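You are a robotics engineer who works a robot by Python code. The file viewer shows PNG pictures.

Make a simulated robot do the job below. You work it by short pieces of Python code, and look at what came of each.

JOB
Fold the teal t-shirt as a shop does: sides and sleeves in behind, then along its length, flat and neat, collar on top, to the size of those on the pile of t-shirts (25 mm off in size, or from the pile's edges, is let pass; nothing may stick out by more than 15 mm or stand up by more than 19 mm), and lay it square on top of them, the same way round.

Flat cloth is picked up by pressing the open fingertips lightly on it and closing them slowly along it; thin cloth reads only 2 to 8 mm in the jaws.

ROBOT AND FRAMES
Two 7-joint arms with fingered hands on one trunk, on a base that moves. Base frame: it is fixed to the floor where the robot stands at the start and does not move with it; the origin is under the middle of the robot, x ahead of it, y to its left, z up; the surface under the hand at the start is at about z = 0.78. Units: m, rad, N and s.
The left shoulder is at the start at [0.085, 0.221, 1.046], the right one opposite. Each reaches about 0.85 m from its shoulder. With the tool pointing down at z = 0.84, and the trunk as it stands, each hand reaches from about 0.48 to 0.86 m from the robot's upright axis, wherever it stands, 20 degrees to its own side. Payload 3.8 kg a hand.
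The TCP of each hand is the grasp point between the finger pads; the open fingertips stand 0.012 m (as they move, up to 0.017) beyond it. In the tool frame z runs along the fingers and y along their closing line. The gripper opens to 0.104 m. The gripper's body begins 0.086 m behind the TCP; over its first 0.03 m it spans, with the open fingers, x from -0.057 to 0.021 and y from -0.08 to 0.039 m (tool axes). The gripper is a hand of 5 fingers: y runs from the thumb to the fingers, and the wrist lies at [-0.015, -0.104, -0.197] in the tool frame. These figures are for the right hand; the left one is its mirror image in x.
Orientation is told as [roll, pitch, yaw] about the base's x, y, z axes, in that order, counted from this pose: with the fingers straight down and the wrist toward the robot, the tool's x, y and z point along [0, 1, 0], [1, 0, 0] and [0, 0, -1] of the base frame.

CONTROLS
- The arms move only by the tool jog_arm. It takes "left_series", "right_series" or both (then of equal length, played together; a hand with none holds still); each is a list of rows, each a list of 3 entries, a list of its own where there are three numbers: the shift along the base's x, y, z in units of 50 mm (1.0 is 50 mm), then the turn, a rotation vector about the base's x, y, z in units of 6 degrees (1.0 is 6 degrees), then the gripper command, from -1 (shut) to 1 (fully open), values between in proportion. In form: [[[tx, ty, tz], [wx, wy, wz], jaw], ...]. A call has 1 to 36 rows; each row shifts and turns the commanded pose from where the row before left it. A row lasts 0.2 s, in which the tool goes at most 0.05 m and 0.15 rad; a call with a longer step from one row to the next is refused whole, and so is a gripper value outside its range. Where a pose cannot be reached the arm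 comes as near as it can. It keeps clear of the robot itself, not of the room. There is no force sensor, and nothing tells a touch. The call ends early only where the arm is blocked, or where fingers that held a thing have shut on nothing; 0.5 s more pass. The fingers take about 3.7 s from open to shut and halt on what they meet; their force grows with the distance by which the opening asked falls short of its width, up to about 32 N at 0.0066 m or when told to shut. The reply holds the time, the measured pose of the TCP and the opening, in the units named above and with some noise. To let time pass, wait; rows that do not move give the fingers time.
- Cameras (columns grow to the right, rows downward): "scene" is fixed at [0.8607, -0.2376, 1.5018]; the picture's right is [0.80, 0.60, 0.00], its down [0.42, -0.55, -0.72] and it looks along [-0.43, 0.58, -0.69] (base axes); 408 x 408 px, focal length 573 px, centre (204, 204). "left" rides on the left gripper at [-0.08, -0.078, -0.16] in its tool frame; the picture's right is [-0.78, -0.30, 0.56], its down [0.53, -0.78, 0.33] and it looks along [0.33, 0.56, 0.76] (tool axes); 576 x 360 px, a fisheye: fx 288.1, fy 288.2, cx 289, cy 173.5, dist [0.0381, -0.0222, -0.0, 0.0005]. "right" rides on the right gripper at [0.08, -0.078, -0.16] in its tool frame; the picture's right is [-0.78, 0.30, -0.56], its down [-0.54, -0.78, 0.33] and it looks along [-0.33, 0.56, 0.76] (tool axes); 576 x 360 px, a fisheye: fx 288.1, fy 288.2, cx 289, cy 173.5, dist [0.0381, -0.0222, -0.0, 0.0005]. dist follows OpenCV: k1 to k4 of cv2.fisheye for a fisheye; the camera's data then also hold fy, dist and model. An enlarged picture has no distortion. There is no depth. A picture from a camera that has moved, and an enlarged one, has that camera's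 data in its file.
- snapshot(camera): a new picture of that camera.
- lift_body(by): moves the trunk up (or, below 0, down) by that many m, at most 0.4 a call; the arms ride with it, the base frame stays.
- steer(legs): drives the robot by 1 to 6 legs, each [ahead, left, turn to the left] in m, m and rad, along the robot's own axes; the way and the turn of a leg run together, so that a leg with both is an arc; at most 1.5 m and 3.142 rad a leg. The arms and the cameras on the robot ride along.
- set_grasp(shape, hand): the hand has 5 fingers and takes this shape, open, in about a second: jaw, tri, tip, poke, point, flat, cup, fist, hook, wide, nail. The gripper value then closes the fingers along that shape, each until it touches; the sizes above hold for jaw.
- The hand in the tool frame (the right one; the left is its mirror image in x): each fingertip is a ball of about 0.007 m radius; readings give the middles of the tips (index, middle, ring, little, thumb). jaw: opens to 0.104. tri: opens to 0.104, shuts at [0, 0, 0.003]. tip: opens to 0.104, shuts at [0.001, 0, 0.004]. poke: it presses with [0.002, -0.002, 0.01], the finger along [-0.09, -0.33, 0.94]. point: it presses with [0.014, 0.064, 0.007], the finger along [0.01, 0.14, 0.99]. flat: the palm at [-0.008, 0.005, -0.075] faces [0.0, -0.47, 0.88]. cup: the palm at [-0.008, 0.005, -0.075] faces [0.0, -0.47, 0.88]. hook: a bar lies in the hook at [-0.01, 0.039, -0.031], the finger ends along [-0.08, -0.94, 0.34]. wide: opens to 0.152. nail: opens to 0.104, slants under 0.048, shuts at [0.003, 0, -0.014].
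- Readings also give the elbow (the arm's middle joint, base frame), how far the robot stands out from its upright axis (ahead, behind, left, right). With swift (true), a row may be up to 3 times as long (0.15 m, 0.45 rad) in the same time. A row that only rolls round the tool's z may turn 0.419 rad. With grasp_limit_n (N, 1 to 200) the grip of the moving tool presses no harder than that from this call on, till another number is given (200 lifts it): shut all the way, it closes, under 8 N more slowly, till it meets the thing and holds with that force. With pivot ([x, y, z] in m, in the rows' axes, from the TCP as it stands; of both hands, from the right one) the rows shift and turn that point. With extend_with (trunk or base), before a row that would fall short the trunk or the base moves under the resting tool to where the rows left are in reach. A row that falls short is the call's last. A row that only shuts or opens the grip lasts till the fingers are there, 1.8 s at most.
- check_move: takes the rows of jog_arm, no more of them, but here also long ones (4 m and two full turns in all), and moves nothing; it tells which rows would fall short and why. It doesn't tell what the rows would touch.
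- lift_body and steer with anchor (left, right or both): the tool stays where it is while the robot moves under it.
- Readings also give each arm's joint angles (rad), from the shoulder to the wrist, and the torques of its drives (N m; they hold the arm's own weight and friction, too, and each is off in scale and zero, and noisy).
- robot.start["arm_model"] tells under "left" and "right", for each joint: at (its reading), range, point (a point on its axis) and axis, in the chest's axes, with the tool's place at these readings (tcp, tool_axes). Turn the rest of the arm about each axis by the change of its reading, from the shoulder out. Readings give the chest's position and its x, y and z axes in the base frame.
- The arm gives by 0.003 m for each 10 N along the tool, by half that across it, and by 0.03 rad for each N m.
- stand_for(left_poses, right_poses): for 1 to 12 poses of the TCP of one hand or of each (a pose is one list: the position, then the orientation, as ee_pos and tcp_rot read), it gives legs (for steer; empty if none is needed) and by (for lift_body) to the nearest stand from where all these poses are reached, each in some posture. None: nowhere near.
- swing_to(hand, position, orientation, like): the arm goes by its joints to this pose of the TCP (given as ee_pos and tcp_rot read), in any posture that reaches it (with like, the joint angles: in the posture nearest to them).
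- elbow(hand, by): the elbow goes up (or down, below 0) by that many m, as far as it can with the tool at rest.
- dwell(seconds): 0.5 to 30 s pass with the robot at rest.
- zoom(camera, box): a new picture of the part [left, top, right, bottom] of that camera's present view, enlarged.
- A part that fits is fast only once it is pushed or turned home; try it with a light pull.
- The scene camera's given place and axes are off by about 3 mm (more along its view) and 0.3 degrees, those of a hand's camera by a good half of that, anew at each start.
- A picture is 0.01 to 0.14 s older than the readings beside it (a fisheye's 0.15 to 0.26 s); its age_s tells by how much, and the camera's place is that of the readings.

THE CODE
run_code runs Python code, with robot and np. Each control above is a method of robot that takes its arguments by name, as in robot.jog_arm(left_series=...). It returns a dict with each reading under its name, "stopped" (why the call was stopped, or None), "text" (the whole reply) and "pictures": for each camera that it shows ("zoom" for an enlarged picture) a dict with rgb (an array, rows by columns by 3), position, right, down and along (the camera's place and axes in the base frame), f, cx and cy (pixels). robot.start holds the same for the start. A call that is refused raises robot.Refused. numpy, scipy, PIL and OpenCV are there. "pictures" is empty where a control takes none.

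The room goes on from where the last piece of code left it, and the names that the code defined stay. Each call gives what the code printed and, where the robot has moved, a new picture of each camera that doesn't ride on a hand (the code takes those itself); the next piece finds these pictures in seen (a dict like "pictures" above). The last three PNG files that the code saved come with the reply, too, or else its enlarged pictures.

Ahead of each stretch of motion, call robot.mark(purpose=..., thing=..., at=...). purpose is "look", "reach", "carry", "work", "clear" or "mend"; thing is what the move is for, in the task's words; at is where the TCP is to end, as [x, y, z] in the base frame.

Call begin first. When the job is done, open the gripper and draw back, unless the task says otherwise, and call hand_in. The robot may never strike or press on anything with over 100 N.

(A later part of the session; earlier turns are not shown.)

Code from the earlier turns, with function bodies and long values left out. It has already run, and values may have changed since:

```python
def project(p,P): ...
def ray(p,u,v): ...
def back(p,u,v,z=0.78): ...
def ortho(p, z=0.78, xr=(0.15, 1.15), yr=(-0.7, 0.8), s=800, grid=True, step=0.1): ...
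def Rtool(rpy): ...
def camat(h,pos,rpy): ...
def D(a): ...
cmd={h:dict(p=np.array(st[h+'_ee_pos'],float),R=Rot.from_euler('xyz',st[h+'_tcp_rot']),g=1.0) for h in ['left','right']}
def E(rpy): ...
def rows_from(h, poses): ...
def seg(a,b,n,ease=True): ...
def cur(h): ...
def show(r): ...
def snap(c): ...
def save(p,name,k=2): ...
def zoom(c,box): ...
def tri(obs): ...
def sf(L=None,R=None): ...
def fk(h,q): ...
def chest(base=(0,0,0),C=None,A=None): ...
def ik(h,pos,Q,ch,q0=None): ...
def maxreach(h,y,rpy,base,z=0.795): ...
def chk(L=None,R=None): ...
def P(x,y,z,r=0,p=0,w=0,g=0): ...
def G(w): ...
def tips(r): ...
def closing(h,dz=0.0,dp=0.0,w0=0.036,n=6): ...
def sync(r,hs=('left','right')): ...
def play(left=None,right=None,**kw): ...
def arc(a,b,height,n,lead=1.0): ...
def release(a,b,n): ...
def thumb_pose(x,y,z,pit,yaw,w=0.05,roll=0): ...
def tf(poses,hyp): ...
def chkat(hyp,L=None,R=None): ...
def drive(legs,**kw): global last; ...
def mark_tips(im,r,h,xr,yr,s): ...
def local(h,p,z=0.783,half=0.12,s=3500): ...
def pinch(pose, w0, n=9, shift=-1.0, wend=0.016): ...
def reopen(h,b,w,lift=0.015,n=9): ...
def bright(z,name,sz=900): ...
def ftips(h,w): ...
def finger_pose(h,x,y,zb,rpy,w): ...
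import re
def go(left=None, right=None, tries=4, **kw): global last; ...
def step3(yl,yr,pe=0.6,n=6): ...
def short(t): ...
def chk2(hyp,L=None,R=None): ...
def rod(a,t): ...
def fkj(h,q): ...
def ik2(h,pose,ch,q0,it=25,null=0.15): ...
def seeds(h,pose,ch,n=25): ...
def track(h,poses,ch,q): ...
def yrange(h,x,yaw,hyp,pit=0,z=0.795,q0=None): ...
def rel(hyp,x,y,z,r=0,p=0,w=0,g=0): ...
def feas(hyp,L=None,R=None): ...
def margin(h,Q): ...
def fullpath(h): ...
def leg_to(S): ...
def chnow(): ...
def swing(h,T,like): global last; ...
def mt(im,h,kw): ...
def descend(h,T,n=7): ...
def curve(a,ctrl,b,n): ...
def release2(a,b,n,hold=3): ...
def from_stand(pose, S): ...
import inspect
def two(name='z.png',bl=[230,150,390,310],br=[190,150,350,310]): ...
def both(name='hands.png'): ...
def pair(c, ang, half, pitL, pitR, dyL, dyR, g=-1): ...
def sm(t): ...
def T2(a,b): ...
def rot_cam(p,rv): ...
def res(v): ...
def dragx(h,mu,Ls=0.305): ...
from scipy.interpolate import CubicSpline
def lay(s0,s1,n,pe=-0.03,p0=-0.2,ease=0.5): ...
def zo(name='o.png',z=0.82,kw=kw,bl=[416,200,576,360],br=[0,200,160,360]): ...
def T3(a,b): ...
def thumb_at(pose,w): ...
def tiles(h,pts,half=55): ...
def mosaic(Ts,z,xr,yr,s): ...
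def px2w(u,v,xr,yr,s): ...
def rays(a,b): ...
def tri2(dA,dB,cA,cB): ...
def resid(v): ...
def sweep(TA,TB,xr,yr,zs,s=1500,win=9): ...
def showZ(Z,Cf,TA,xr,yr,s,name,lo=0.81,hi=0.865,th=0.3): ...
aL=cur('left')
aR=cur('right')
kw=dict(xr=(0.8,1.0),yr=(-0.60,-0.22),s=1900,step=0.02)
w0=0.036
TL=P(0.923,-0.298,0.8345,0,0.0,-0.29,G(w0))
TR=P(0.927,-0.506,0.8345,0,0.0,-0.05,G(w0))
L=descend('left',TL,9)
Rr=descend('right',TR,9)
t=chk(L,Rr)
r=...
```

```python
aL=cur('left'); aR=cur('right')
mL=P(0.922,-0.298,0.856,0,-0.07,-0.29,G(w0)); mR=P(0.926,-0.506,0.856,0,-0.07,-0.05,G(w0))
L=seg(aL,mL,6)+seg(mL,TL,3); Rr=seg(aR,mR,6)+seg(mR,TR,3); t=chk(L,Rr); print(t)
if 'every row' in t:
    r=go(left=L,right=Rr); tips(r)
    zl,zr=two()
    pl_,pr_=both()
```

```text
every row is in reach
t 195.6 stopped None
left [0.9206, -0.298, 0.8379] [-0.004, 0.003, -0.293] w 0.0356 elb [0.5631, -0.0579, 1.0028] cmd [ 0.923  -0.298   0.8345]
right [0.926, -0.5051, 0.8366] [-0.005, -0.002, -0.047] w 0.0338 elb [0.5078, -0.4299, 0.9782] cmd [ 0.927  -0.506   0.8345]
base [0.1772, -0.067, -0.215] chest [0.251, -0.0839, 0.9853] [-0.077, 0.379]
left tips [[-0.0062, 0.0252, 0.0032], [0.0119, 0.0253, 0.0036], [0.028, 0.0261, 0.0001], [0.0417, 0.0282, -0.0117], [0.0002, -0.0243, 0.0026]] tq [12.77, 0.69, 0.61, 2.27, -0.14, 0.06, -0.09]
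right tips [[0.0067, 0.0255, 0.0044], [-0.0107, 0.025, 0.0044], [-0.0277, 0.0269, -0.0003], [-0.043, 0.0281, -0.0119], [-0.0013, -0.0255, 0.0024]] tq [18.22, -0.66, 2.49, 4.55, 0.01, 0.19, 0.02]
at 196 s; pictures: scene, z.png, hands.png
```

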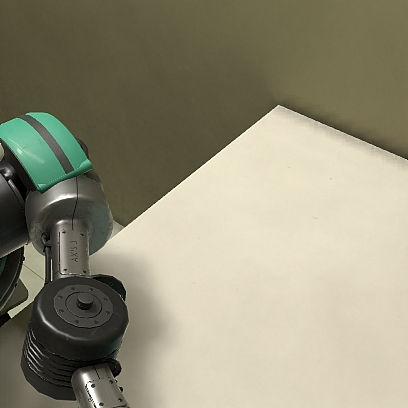

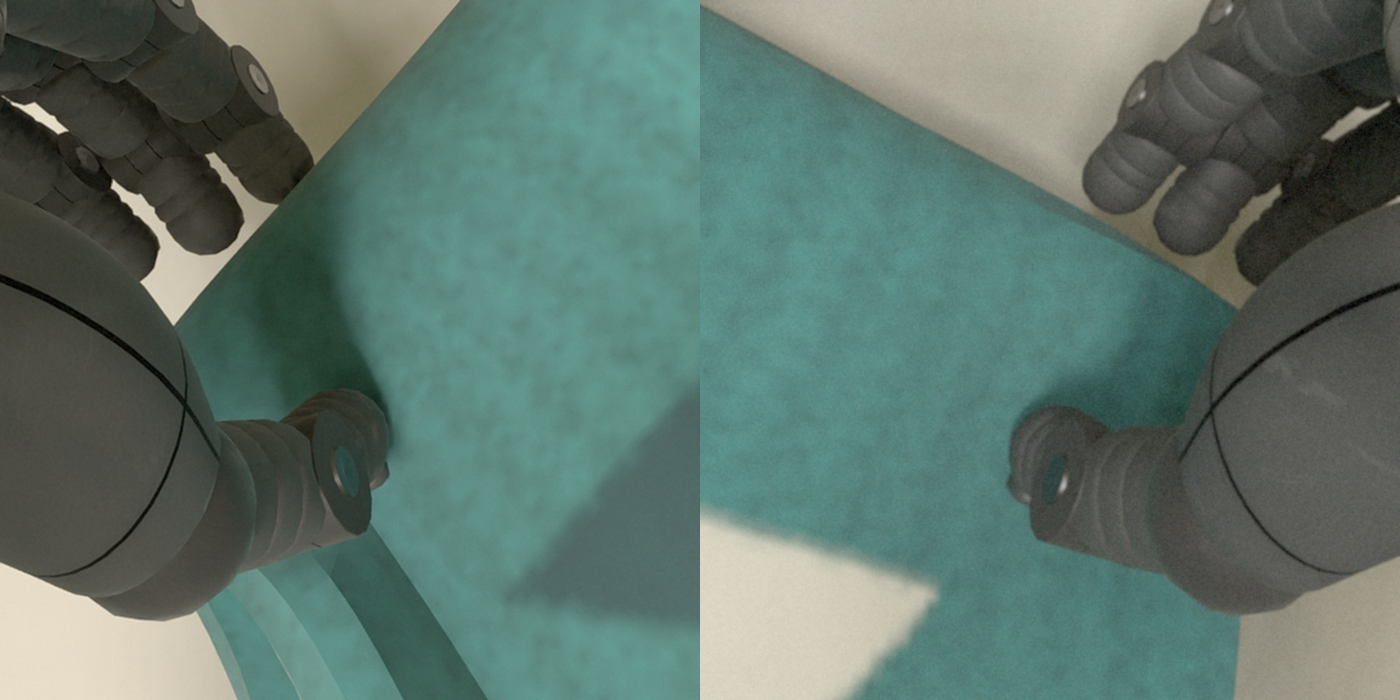

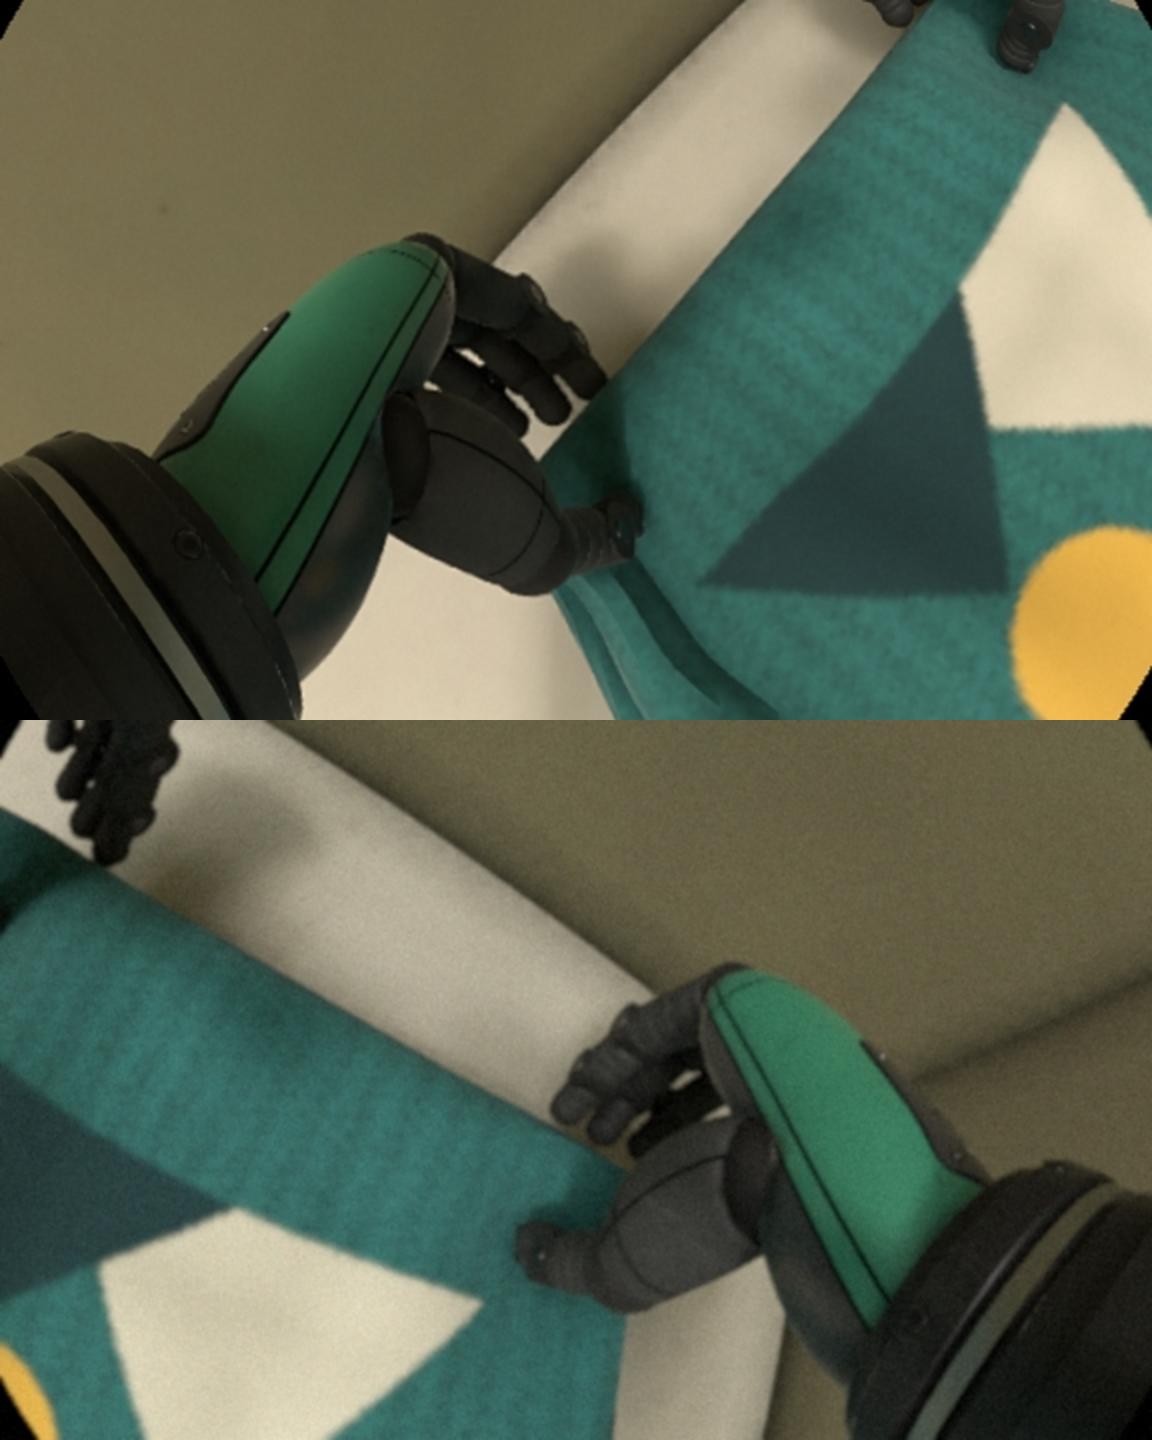

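```python
aL=cur('left'); aR=cur('right')
def pinch2(a,yaw,w0,sh,dz,p0,p1,n=6,wend=0.018):
    out=[]; d=np.array([np.cos(yaw),np.sin(yaw),0])
    for i in range(1,n+1):
        t=i/n; out.append((a[0]+d*sh*t**1.2+[0,0,dz*t],E([0,p0+(p1-p0)*t,yaw]),G(w0+(wend-w0)*t)))
    return out
L=pinch2(aL,-0.29,0.036,-0.017,0.0005,0,0.07); Rr=pinch2(aR,-0.05,0.036,-0.016,-0.0005,0,0.07)
L.append((L[-1][0],L[-1][1],-1)); Rr.append((Rr[-1][0],Rr[-1][1],-1))
t=chk(L,Rr); print(t)
if 'every row' in t:
    r=go(left=L,right=Rr,grasp_limit_n=14); tips(r)
    zl,zr=two()
    pl_,pr_=both()
```

```text
every row is in reach
t 197.9 stopped None
left [0.9076, -0.2934, 0.8377] [0.002, 0.068, -0.291] w 0.0136 elb [0.5737, -0.044, 0.9998] cmd [ 0.9067 -0.2931  0.835 ]
right [0.9108, -0.5038, 0.8349] [0.0, 0.07, -0.044] w 0.0128 elb [0.507, -0.434, 0.977] cmd [ 0.911  -0.5052  0.834 ]
base [0.1773, -0.067, -0.215] chest [0.2521, -0.0839, 0.9847] [-0.076, 0.38]
left tips [[-0.0064, 0.0142, 0.0035], [0.0115, 0.0132, 0.0029], [0.0284, 0.0104, 0.0009], [0.0429, 0.011, -0.0121], [-0.0017, -0.006, 0.0002]] tq [14.1, 0.04, 1.64, 2.89, 0.1, -0.13, -0.07]
right tips [[0.0065, 0.0118, 0.0034], [-0.0107, 0.0125, 0.003], [-0.0279, 0.0086, 0.0006], [-0.0428, 0.0118, -0.012], [0.0007, -0.0067, 0.0003]] tq [18.8, 0.27, 3.06, 4.18, -0.21, 0.04, -0.09]
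at 198 s; pictures: scene, z.png, hands.png
```

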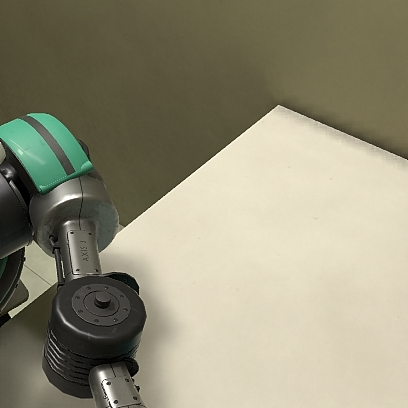

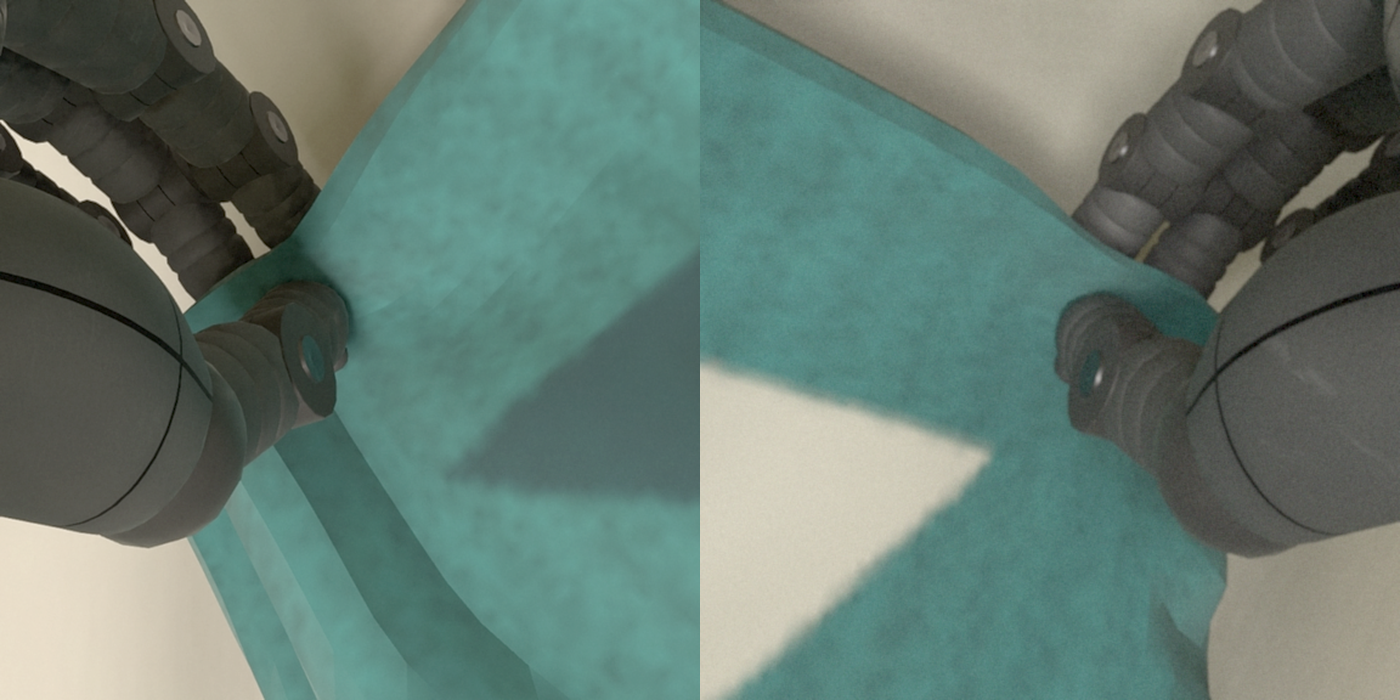

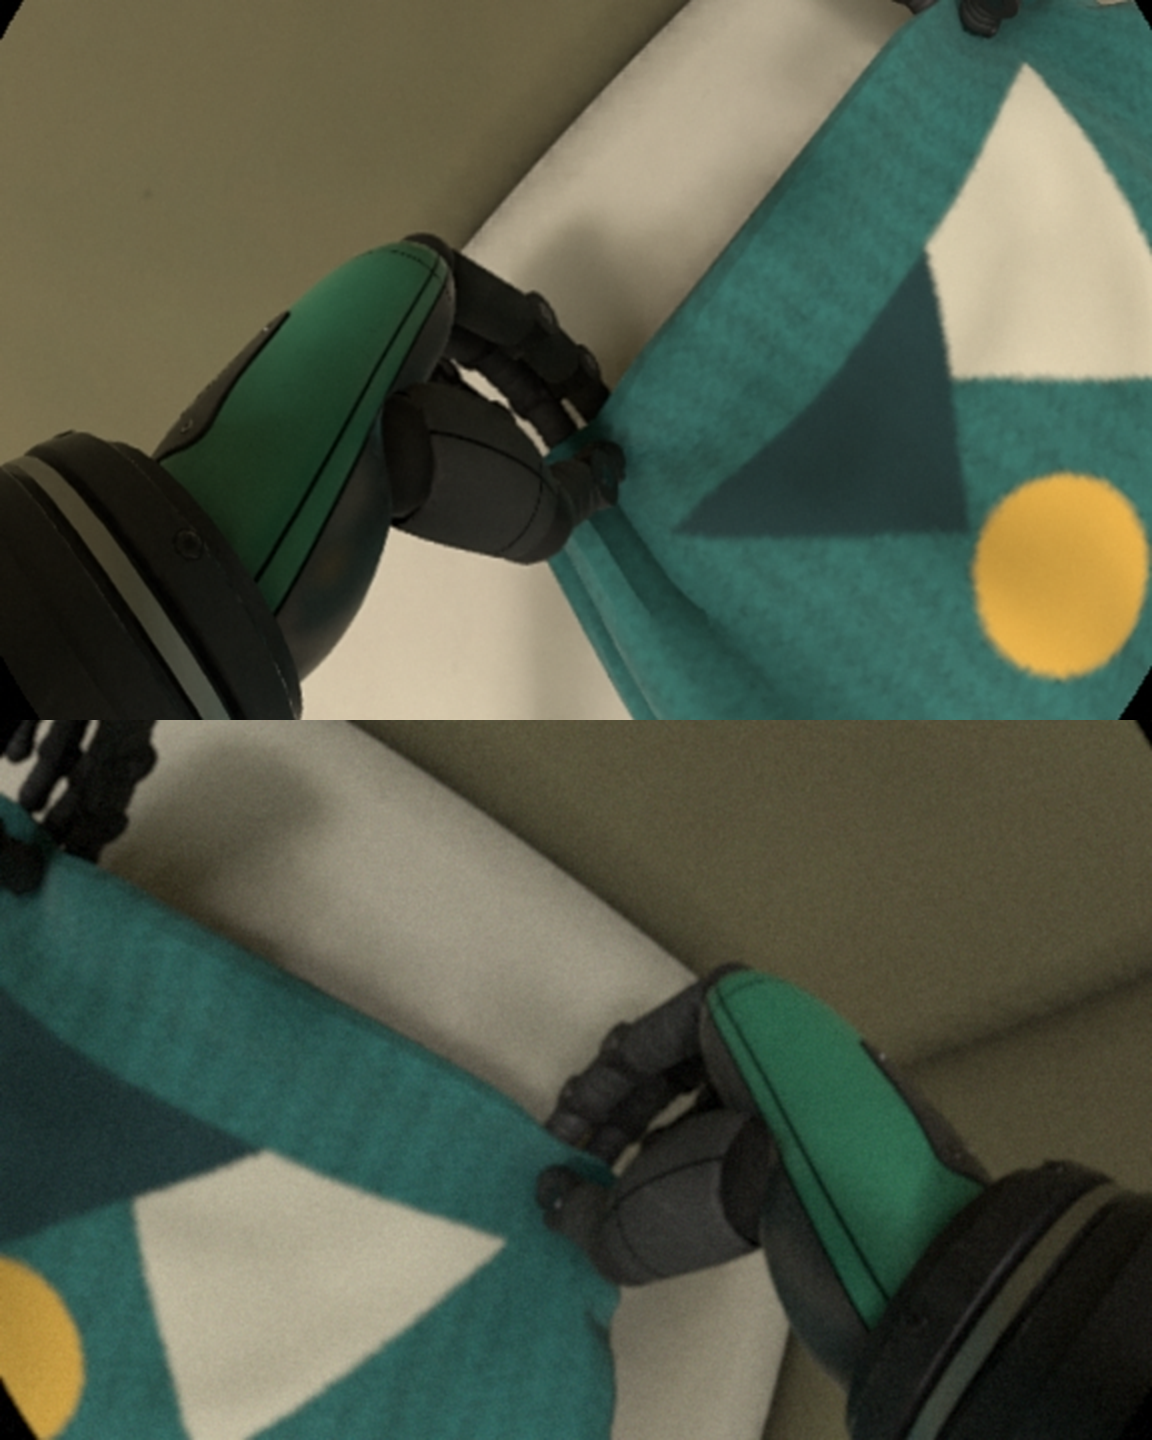

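```python
aL=cur('left'); aR=cur('right')
c0=(aL[0]+aR[0])/2; d=aR[0]-aL[0]; angB=np.arctan2(d[1],d[0]); halfB=np.linalg.norm(d)/2; dyL=-0.29-angB; dyR=-0.05-angB; print(c0,angB,halfB)
bL,bR=pair([0.872,c0[1],0.945],angB,halfB,-0.08,-0.08,dyL,dyR)
L=curve(aL,aL[0]+[-0.008,0,0.05],bL,7); Rr=curve(aR,aR[0]+[-0.008,0,0.05],bR,7); t=chk(L,Rr); print(t)
if 'every row' in t:
    robot.mark(purpose='mend',thing='teal t-shirt back to the table, to pull its side flaps in again',at=[0.60,-0.506,1.23])
    r=go(left=L,right=Rr); tips(r)
    zl,zr=two()
    pl_,pr_=both()
```

```text
[ 0.9089 -0.3992  0.8345] -1.5504741658977537 0.10605383781445091
every row is in reach
t 200.1 stopped None
left [0.8701, -0.2935, 0.9451] [0.002, -0.079, -0.29] w 0.011 elb [0.603, 0.031, 1.047] cmd [ 0.8698 -0.2931  0.945 ]
right [0.8738, -0.5051, 0.9444] [-0.007, -0.079, -0.047] w 0.0048 elb [0.4681, -0.495, 0.97] cmd [ 0.8742 -0.5052  0.945 ]
base [0.1772, -0.067, -0.215] chest [0.2525, -0.0844, 0.9844] [-0.076, 0.38]
left tips [[-0.0049, 0.0135, 0.0038], [0.0113, 0.0129, 0.0031], [0.0266, 0.0082, -0.0002], [0.0433, 0.0101, -0.0124], [-0.0018, -0.0062, 0.0015]] tq [16.23, 1.4, 5.32, -0.08, -0.62, 0.56, -0.03]
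right tips [[0.0064, 0.0106, 0.0055], [-0.0106, 0.0101, 0.0045], [-0.0274, 0.006, 0.0007], [-0.0415, 0.0057, -0.012], [0.0013, -0.007, 0.0028]] tq [19.09, 0.13, 5.9, 4.64, -0.04, 0.66, 0.02]
at 201 s; pictures: scene, z.png, hands.png
```

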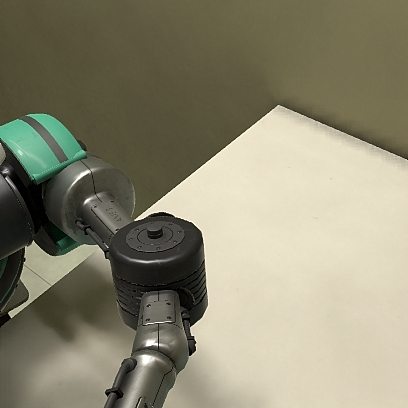

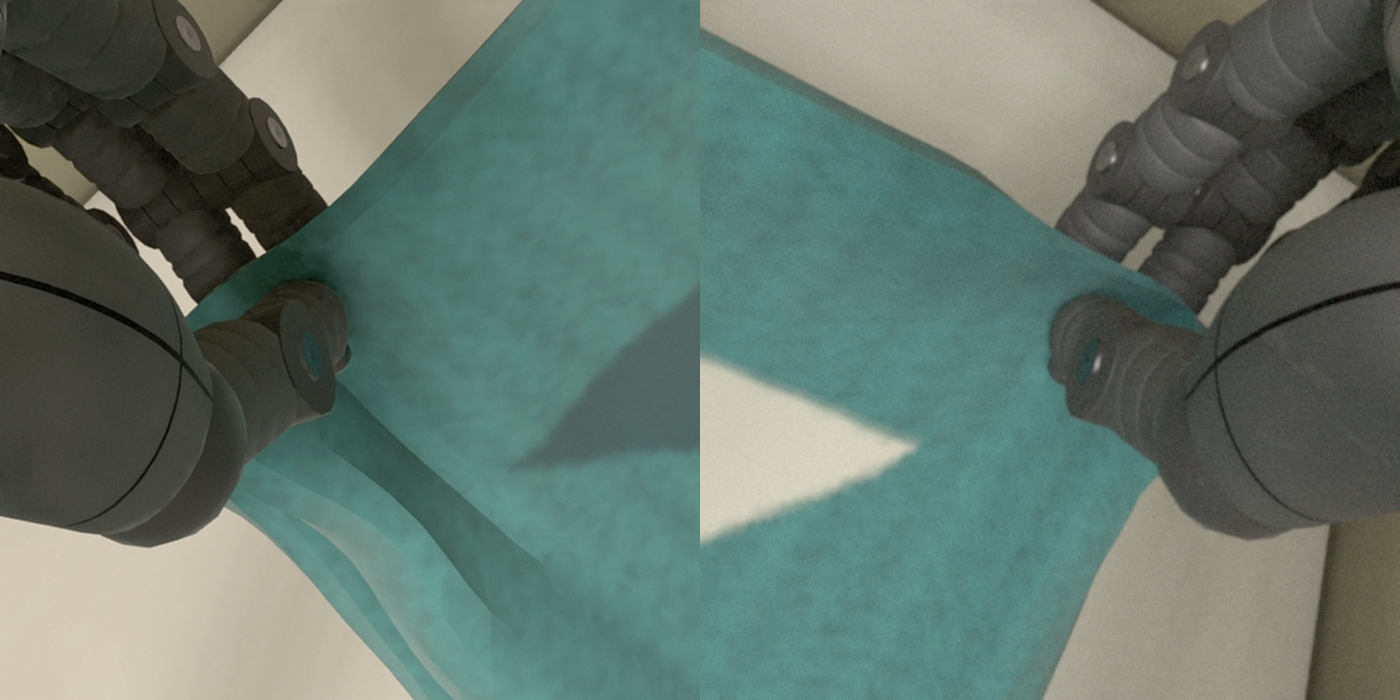

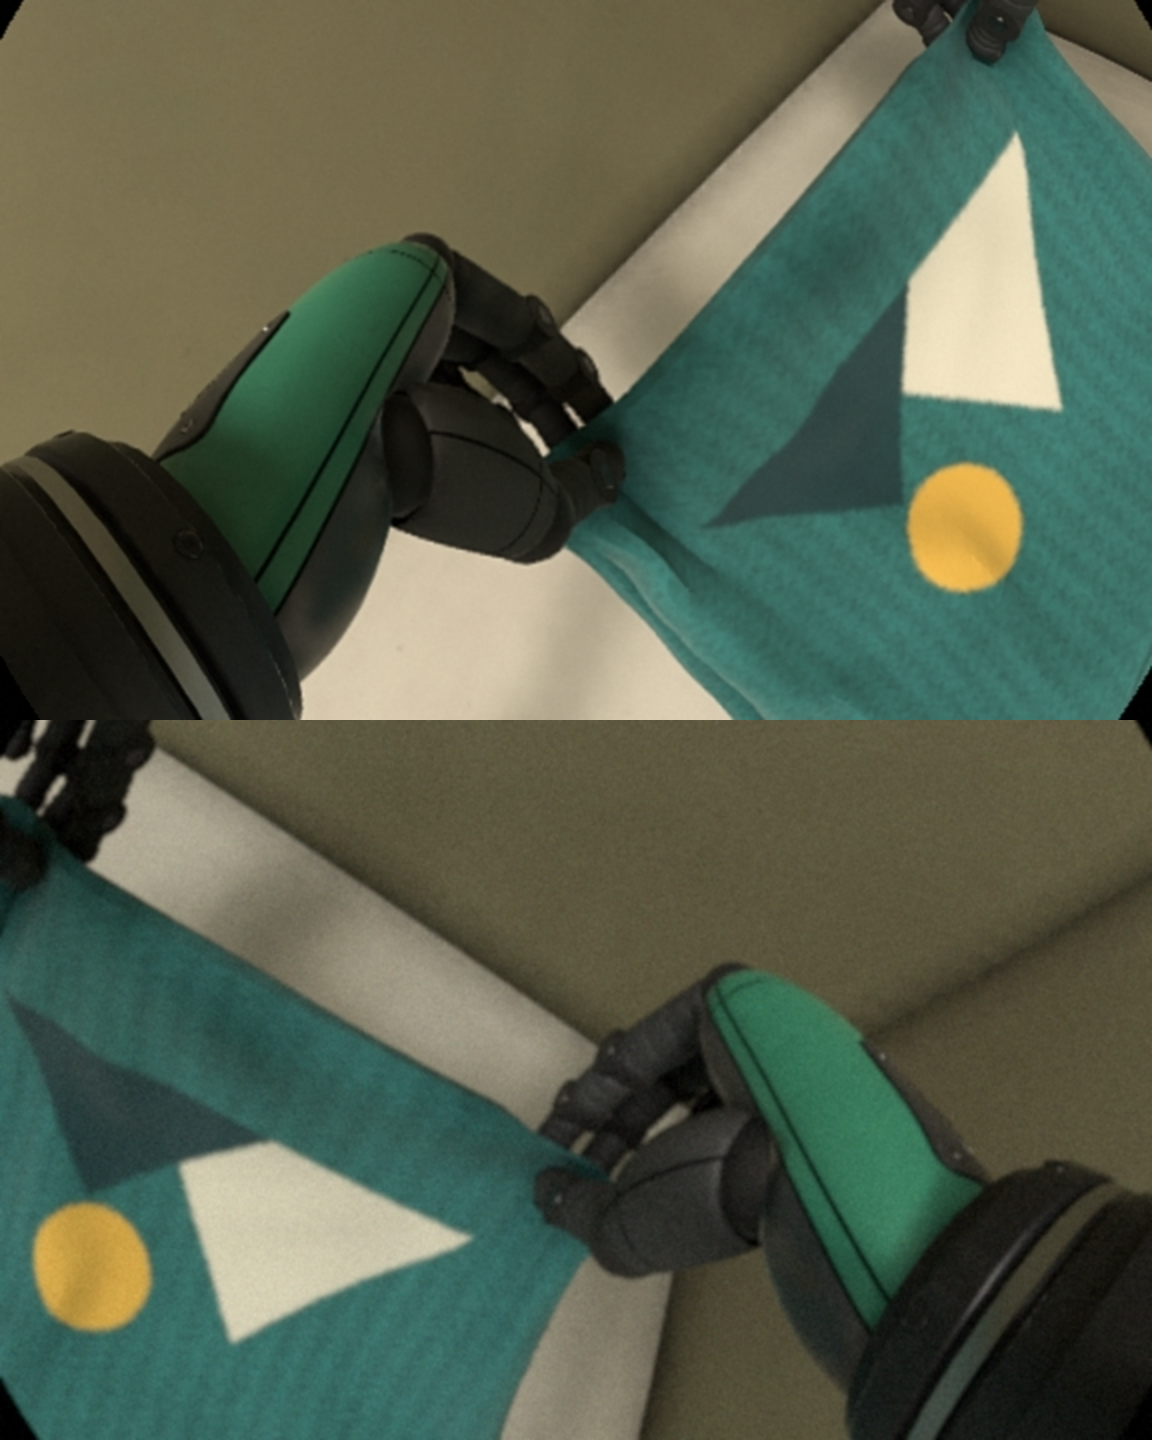

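```python
aL=cur('left'); aR=cur('right')
bL,bR=pair([0.79,c0[1],0.985],angB,halfB,-0.15,-0.15,dyL,dyR)
L=seg(aL,bL,5); Rr=seg(aR,bR,5); t=chk(L,Rr); print(t)
r=go(left=L,right=Rr)
r=robot.lift_body(by=0.06); last=r; sync(r); show(r); print(r['stopped'])
for h in ['left','right']: cmd[h]['g']=-1
aL=cur('left'); aR=cur('right')
bL,bR=pair([0.62,c0[1],1.23],angB,halfB,-0.2,-0.2,dyL,dyR)
L=curve(aL,[0.63,aL[0][1],1.13],bL,13); Rr=curve(aR,[0.634,aR[0][1],1.13],bR,13); t=chk(L,Rr); print(t)
if 'every row' in t and min(r['left_grip_width'],r['right_grip_width'])>0.002:
    r=go(left=L,right=Rr); tips(r)
zl,zr=two()
pl_,pr_=both()
```

```text
every row is in reach
t 202.0 stopped None
left [0.7882, -0.2938, 0.9845] [0.0, -0.145, -0.29] w 0.011 elb [0.6049, 0.0678, 1.0719] cmd [ 0.7878 -0.2931  0.985 ]
right [0.7923, -0.5043, 0.9835] [-0.004, -0.152, -0.051] w 0.004 elb [0.4122, -0.5458, 0.9481] cmd [ 0.7922 -0.5052  0.985 ]
base [0.1772, -0.067, -0.215] chest [0.2525, -0.0843, 0.9847] [-0.076, 0.38]
t 203.4 stopped None
left [0.7898, -0.2943, 1.043] [0.002, -0.145, -0.293] w 0.011 elb [0.5821, 0.0259, 1.0512] cmd [ 0.7898 -0.2943  1.043 ]
right [0.7938, -0.5056, 1.0417] [-0.005, -0.15, -0.047] w 0.004 elb [0.4179, -0.506, 0.9981] cmd [ 0.7938 -0.5056  1.0417]
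base [0.1773, -0.067, -0.215] chest [0.224, -0.0784, 1.0564] [-0.136, 0.32]
None
every row is in reach
t 206.5 stopped None
left [0.6159, -0.2931, 1.2317] [-0.005, -0.201, -0.284] w 0.011 elb [0.504, 0.0519, 1.249] cmd [ 0.6178 -0.2931  1.23  ]
right [0.6206, -0.505, 1.232] [0.006, -0.192, -0.054] w 0.004 elb [0.3341, -0.5608, 1.1141] cmd [ 0.6222 -0.5052  1.23  ]
base [0.1773, -0.067, -0.215] chest [0.2235, -0.0782, 1.0554] [-0.136, 0.32]
left tips [[-0.0049, 0.0135, 0.0038], [0.0113, 0.0129, 0.0031], [0.0266, 0.0082, -0.0002], [0.0433, 0.0101, -0.0124], [-0.0015, -0.0056, 0.0016]] tq [10.68, 5.75, 4.95, -2.38, -1.0, 0.47, 0.04]
right tips [[0.0049, 0.0111, 0.0043], [-0.0126, 0.0095, 0.0031], [-0.0284, 0.0043, 0.0007], [-0.0415, 0.0057, -0.012], [-0.0003, -0.0079, 0.0021]] tq [12.83, -3.16, 5.4, 0.82, -0.42, 0.71, -0.05]
at 207 s; pictures: scene, z.png, hands.png
```

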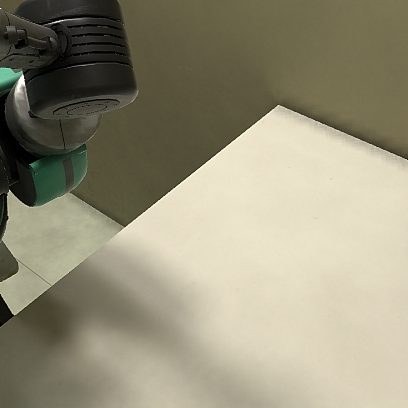

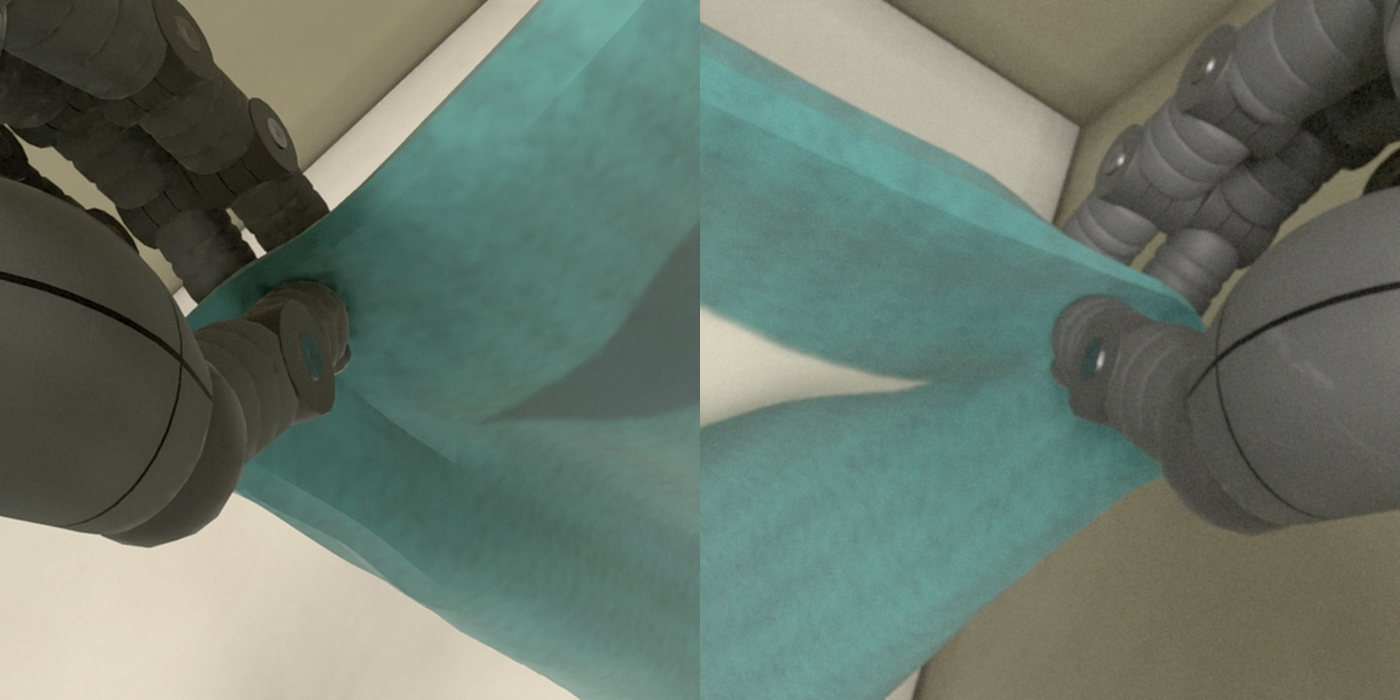

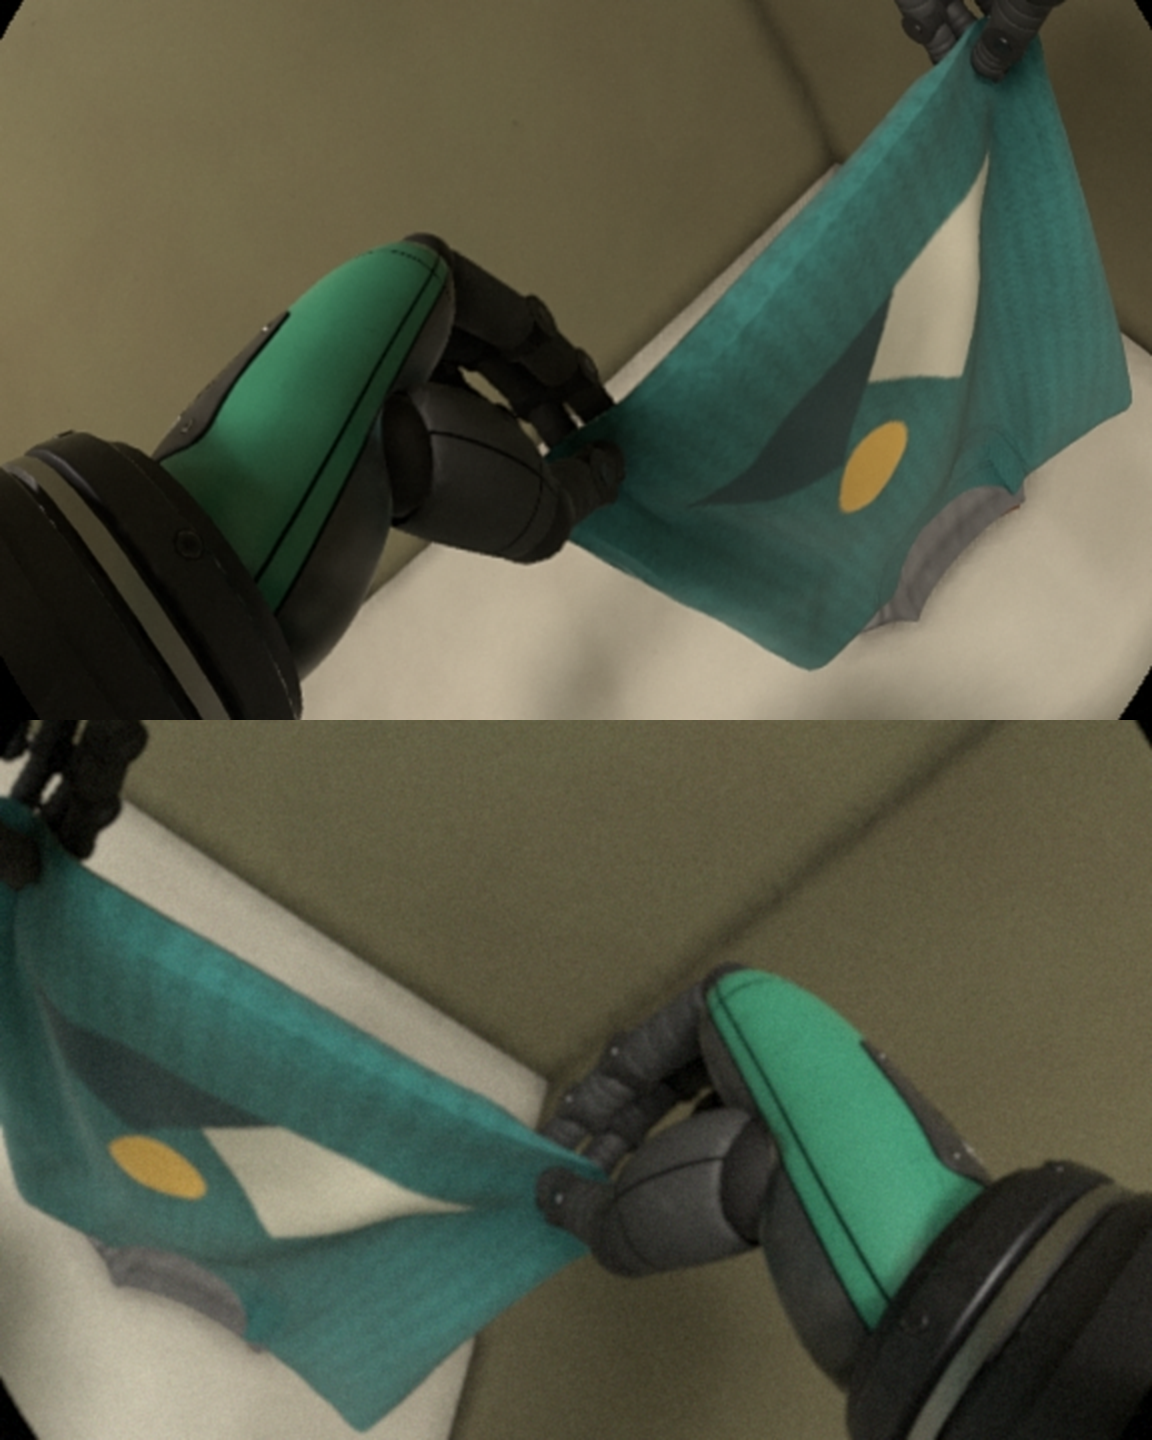

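```python
def elbows(h,poses,S=None):
    ps_=tf(poses,S) if S is not None else poses
    q=np.array(last[h+'_joint angles']); ch=chnow(); out=[]; b=last['robot x, y, heading']
    for p in ps_:
        q,e,pts=ik2(h,p,ch,q); el=pts[3]
        if S is not None: el=E([0,0,S[2]-b[2]]).apply(el-np.array([b[0],b[1],0]))+np.array([S[0],S[1],0])
        out.append((np.round(el,2).tolist(),round(e,3)))
    return out
def to_stand(pose,S):
    b=last['robot x, y, heading']; Rz=E([0,0,S[2]-b[2]])
    return (Rz.apply(pose[0]-np.array([b[0],b[1],0]))+np.array([S[0],S[1],0]),Rz*pose[1],pose[2])
def path_pair(keys,n,half,dyL,dyR,ease=0.5):
    # keys rows: x,y,z,ang,pitch
    K=np.array(keys,float); sl=np.r_[0,np.cumsum(np.linalg.norm(np.diff(K[:,:3],axis=0),axis=1)+0.1*np.abs(np.diff(K[:,3])))]
    from scipy.interpolate import PchipInterpolator
    cp=CubicSpline(sl,K[:,:3],bc_type='natural'); ca=PchipInterpolator(sl,K[:,3:]); L=[];Rr=[]
    for i in range(1,n+1):
        t=i/n; s_=sl[-1]*((1-ease)*t+ease*(0.5-0.5*np.cos(np.pi*t))); an,pt=ca(s_)
        a,b=pair(cp(s_),an,half,pt,pt,dyL,dyR); L.append(a); Rr.append(b)
    return L,Rr
S4=(0.10,0.11,0.66)
a,b=to_stand(cur('left'),S4),to_stand(cur('right'),S4); cS=(a[0]+b[0])/2; d=b[0]-a[0]; angS=np.arctan2(d[1],d[0]); print(cS,angS)
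def keysY1(cS,angS): return [[*cS,angS,-0.2],[0.59,0.42,1.21,-0.2,-0.35],[0.56,0.535,1.15,0,-0.45],[0.558,0.52,1.095,0,-0.45],[0.558,0.44,1.06,0,-0.4],[0.558,0.33,0.98,0,-0.35],[0.558,0.235,0.89,0,-0.35],[0.558,0.165,0.815,0,-0.35]]
L,Rr=path_pair(keysY1(cS,angS),36,halfB,dyL,dyR)
print(chk(tf(L,S4),tf(Rr,S4)))
print(elbows('left',L[::3],S4)); print(elbows('right',Rr[::3],S4))
print(leg_to(S4))
```

```text
[0.6387 0.2369 1.23  ] -0.6754741658977531
left hand would fall short: row 30, 31, 32, 33, 34, 35, 36 (row 30: the arm would meet the other arm; short by 0.023 m and 0.0 rad; no clear posture reaches the last pose from here; it does with the base -0.071 m ahead and -0.071 to the left; it does with the tool turned by [-0.192, 0.489, 0.0] rad about the base axes; with extend_with the robot looks for a place from which the rows are in reach)
[([0.21, 0.44, 1.25], np.float64(0.0)), ([0.2, 0.45, 1.26], np.float64(0.0)), ([0.18, 0.47, 1.26], np.float64(0.0)), ([0.16, 0.49, 1.26], np.float64(0.0)), ([0.13, 0.52, 1.25], np.float64(0.0)), ([0.11, 0.54, 1.24], np.float64(0.0)), ([0.13, 0.54, 1.23], np.float64(0.0)), ([0.18, 0.49, 1.25], np.float64(0.0)), ([0.22, 0.44, 1.24], np.float64(0.0)), ([0.26, 0.38, 1.22], np.float64(0.0)), ([0.3, 0.38, 1.17], np.float64(0.016)), ([0.31, 0.39, 1.12], np.float64(0.047))]
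[([0.58, -0.09, 1.11], np.float64(0.0)), ([0.58, -0.07, 1.11], np.float64(0.0)), ([0.59, -0.04, 1.11], np.float64(0.0)), ([0.59, 0.01, 1.11], np.float64(0.0)), ([0.58, 0.07, 1.12], np.float64(0.0)), ([0.57, 0.11, 1.09], np.float64(0.0)), ([0.59, 0.05, 1.03], np.float64(0.0)), ([0.59, -0.04, 1.0], np.float64(0.0)), ([0.57, -0.12, 0.99], np.float64(0.0)), ([0.54, -0.19, 1.0], np.float64(0.0)), ([0.5, -0.23, 1.05], np.float64(0.0)), ([0.49, -0.24, 1.08], np.float64(0.0))]
[-0.03752168493510061, 0.19588379643863715, 0.875]
at 207 s; pictures: scene
```

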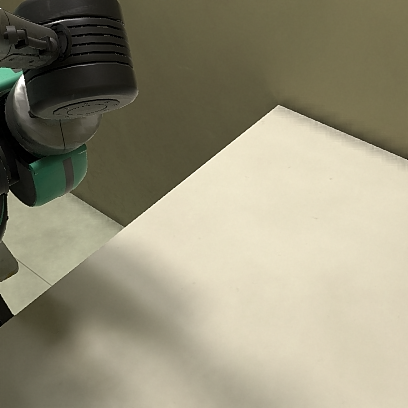

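```python
def keysY1(cS,angS,yt,ye,xc,an=0.0): return [[*cS,angS,-0.2],[0.5*(cS[0]+xc),0.5*(cS[1]+yt)+0.03,1.21,an-0.25,-0.35],[xc,yt,1.15,an,-0.45],[xc,yt-0.015,1.095,an,-0.45],[xc,yt-0.095,1.06,an,-0.38],[xc,ye+0.165,0.98,an,-0.25],[xc,ye+0.07,0.89,an,-0.17],[xc,ye,0.812,an,-0.15]]
for S,yt,ye,xc in [((0.10,0.11,0.66),0.56,0.21,0.56),((0.10,0.11,0.66),0.56,0.19,0.57),((0.10,0.08,0.66),0.54,0.18,0.56),((0.10,0.06,0.7),0.53,0.16,0.56),((0.10,0.06,0.78),0.54,0.16,0.56),((0.10,0.06,0.6),0.52,0.16,0.56)]:
    a,b=to_stand(cur('left'),S),to_stand(cur('right'),S); cS=(a[0]+b[0])/2; d=b[0]-a[0]; angS=np.arctan2(d[1],d[0])
    L,Rr=path_pair(keysY1(cS,angS,yt,ye,xc),36,halfB,dyL,dyR)
    print(S,yt,ye,xc,chk(tf(L,S),tf(Rr,S))[:260]); print('   max left elbow y',max(e[0][1] for e in elbows('left',L[::2],S)))
```

```text
(0.1, 0.11, 0.66) 0.56 0.21 0.56 every row is in reach
   max left elbow y 0.55
(0.1, 0.11, 0.66) 0.56 0.19 0.57 left hand would fall short: row 36 (row 36: joint 2, 6 at its end (1 is at the shoulder); short by 0.006 m and 0.0 rad; the last pose is in reach with the trunk moved by 0.05 m; with extend_with the robot looks for a place from which the rows are in reach)
   max left elbow y 0.55
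(0.1, 0.08, 0.66) 0.54 0.18 0.56 every row is in reach
   max left elbow y 0.53
(0.1, 0.06, 0.7) 0.53 0.16 0.56 every row is in reach
   max left elbow y 0.51
(0.1, 0.06, 0.78) 0.54 0.16 0.56 left hand would fall short: row 33, 34, 35, 36 (row 33: the arm would meet the other arm; short by 0.009 m and 0.0 rad; the last pose is in reach with the trunk moved by 0.1 m; with extend_with the robot looks for a place from which the rows are in reach)
   max left elbow y 0.5
(0.1, 0.06, 0.6) 0.52 0.16 0.56 every row is in reach
   max left elbow y 0.52
at 207 s; pictures: scene
```

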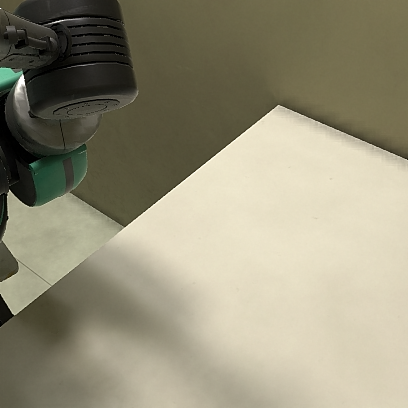

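```python
S4=(0.10,0.08,0.66)
robot.mark(purpose='mend',thing='teal t-shirt back to the table, to pull its side flaps in again',at=[0.666,0.18,0.812])
r=drive([leg_to(S4)])
for h in ['left','right']: cmd[h]['g']=-1
a,b=cur('left'),cur('right'); cS=(a[0]+b[0])/2; d=b[0]-a[0]; angS=np.arctan2(d[1],d[0]); print(cS,angS,np.linalg.norm(d)/2)
keys=[[*cS,angS,-0.2],[0.5*(cS[0]+0.56),0.5*(cS[1]+0.54)+0.03,1.21,-0.25,-0.35],[0.56,0.54,1.15,0,-0.45],[0.56,0.525,1.10,0,-0.45],[0.56,0.47,1.075,0,-0.41],[0.56,0.42,1.055,0,-0.36]]
L,Rr=path_pair(keys,26,halfB,dyL,dyR); t=chk(L,Rr); print(t)
if 'every row' in t and min(r['left_grip_width'],r['right_grip_width'])>0.001:
    r=go(left=L,right=Rr); tips(r)
pl_,pr_=both(); ps=snap('scene'); save(ps,'s.png',2)
```

```text
t 210.2 stopped None
left [0.5537, 0.2711, 1.2317] [0.002, -0.199, 0.59] w 0.01 elb [0.2171, 0.4049, 1.2491] cmd [0.5537 0.2711 1.2317]
right [0.7192, 0.1387, 1.2317] [0.002, -0.199, 0.822] w 0.004 elb [0.5779, -0.117, 1.1131] cmd [0.7192 0.1387 1.2317]
base [0.1004, 0.0774, 0.661] chest [0.1372, 0.1072, 1.0556] [-0.136, 0.321]
[0.6364 0.2049 1.2317] -0.6747409422235527 0.10597170612951363
every row is in reach
t 216.0 stopped None
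left [0.4531, 0.4205, 1.0549] [0.0, -0.36, 1.258] w 0.0084 elb [0.1502, 0.4912, 1.239] cmd [0.4539 0.42   1.055 ]
right [0.6653, 0.4206, 1.0554] [-0.004, -0.366, 1.505] w 0.0038 elb [0.5901, -0.0019, 1.0071] cmd [0.6661 0.42   1.055 ]
base [0.1005, 0.0774, 0.661] chest [0.1366, 0.1076, 1.0561] [-0.136, 0.321]
left tips [[-0.0063, 0.0111, 0.0025], [0.011, 0.0116, 0.0042], [0.0275, 0.0069, 0.001], [0.0433, 0.0094, -0.0113], [0.0016, -0.0059, 0.0016]] tq [9.76, 2.23, 5.3, -3.59, -0.94, -0.36, -0.02]
right tips [[0.0049, 0.0111, 0.0043], [-0.011, 0.0094, 0.004], [-0.0275, 0.0027, 0.0008], [-0.0415, 0.0057, -0.012], [0.004, -0.0055, 0.0019]] tq [18.13, -0.47, 7.39, 2.78, 0.11, 0.86, -0.03]
at 216 s; pictures: scene, hands.png, s.png
```

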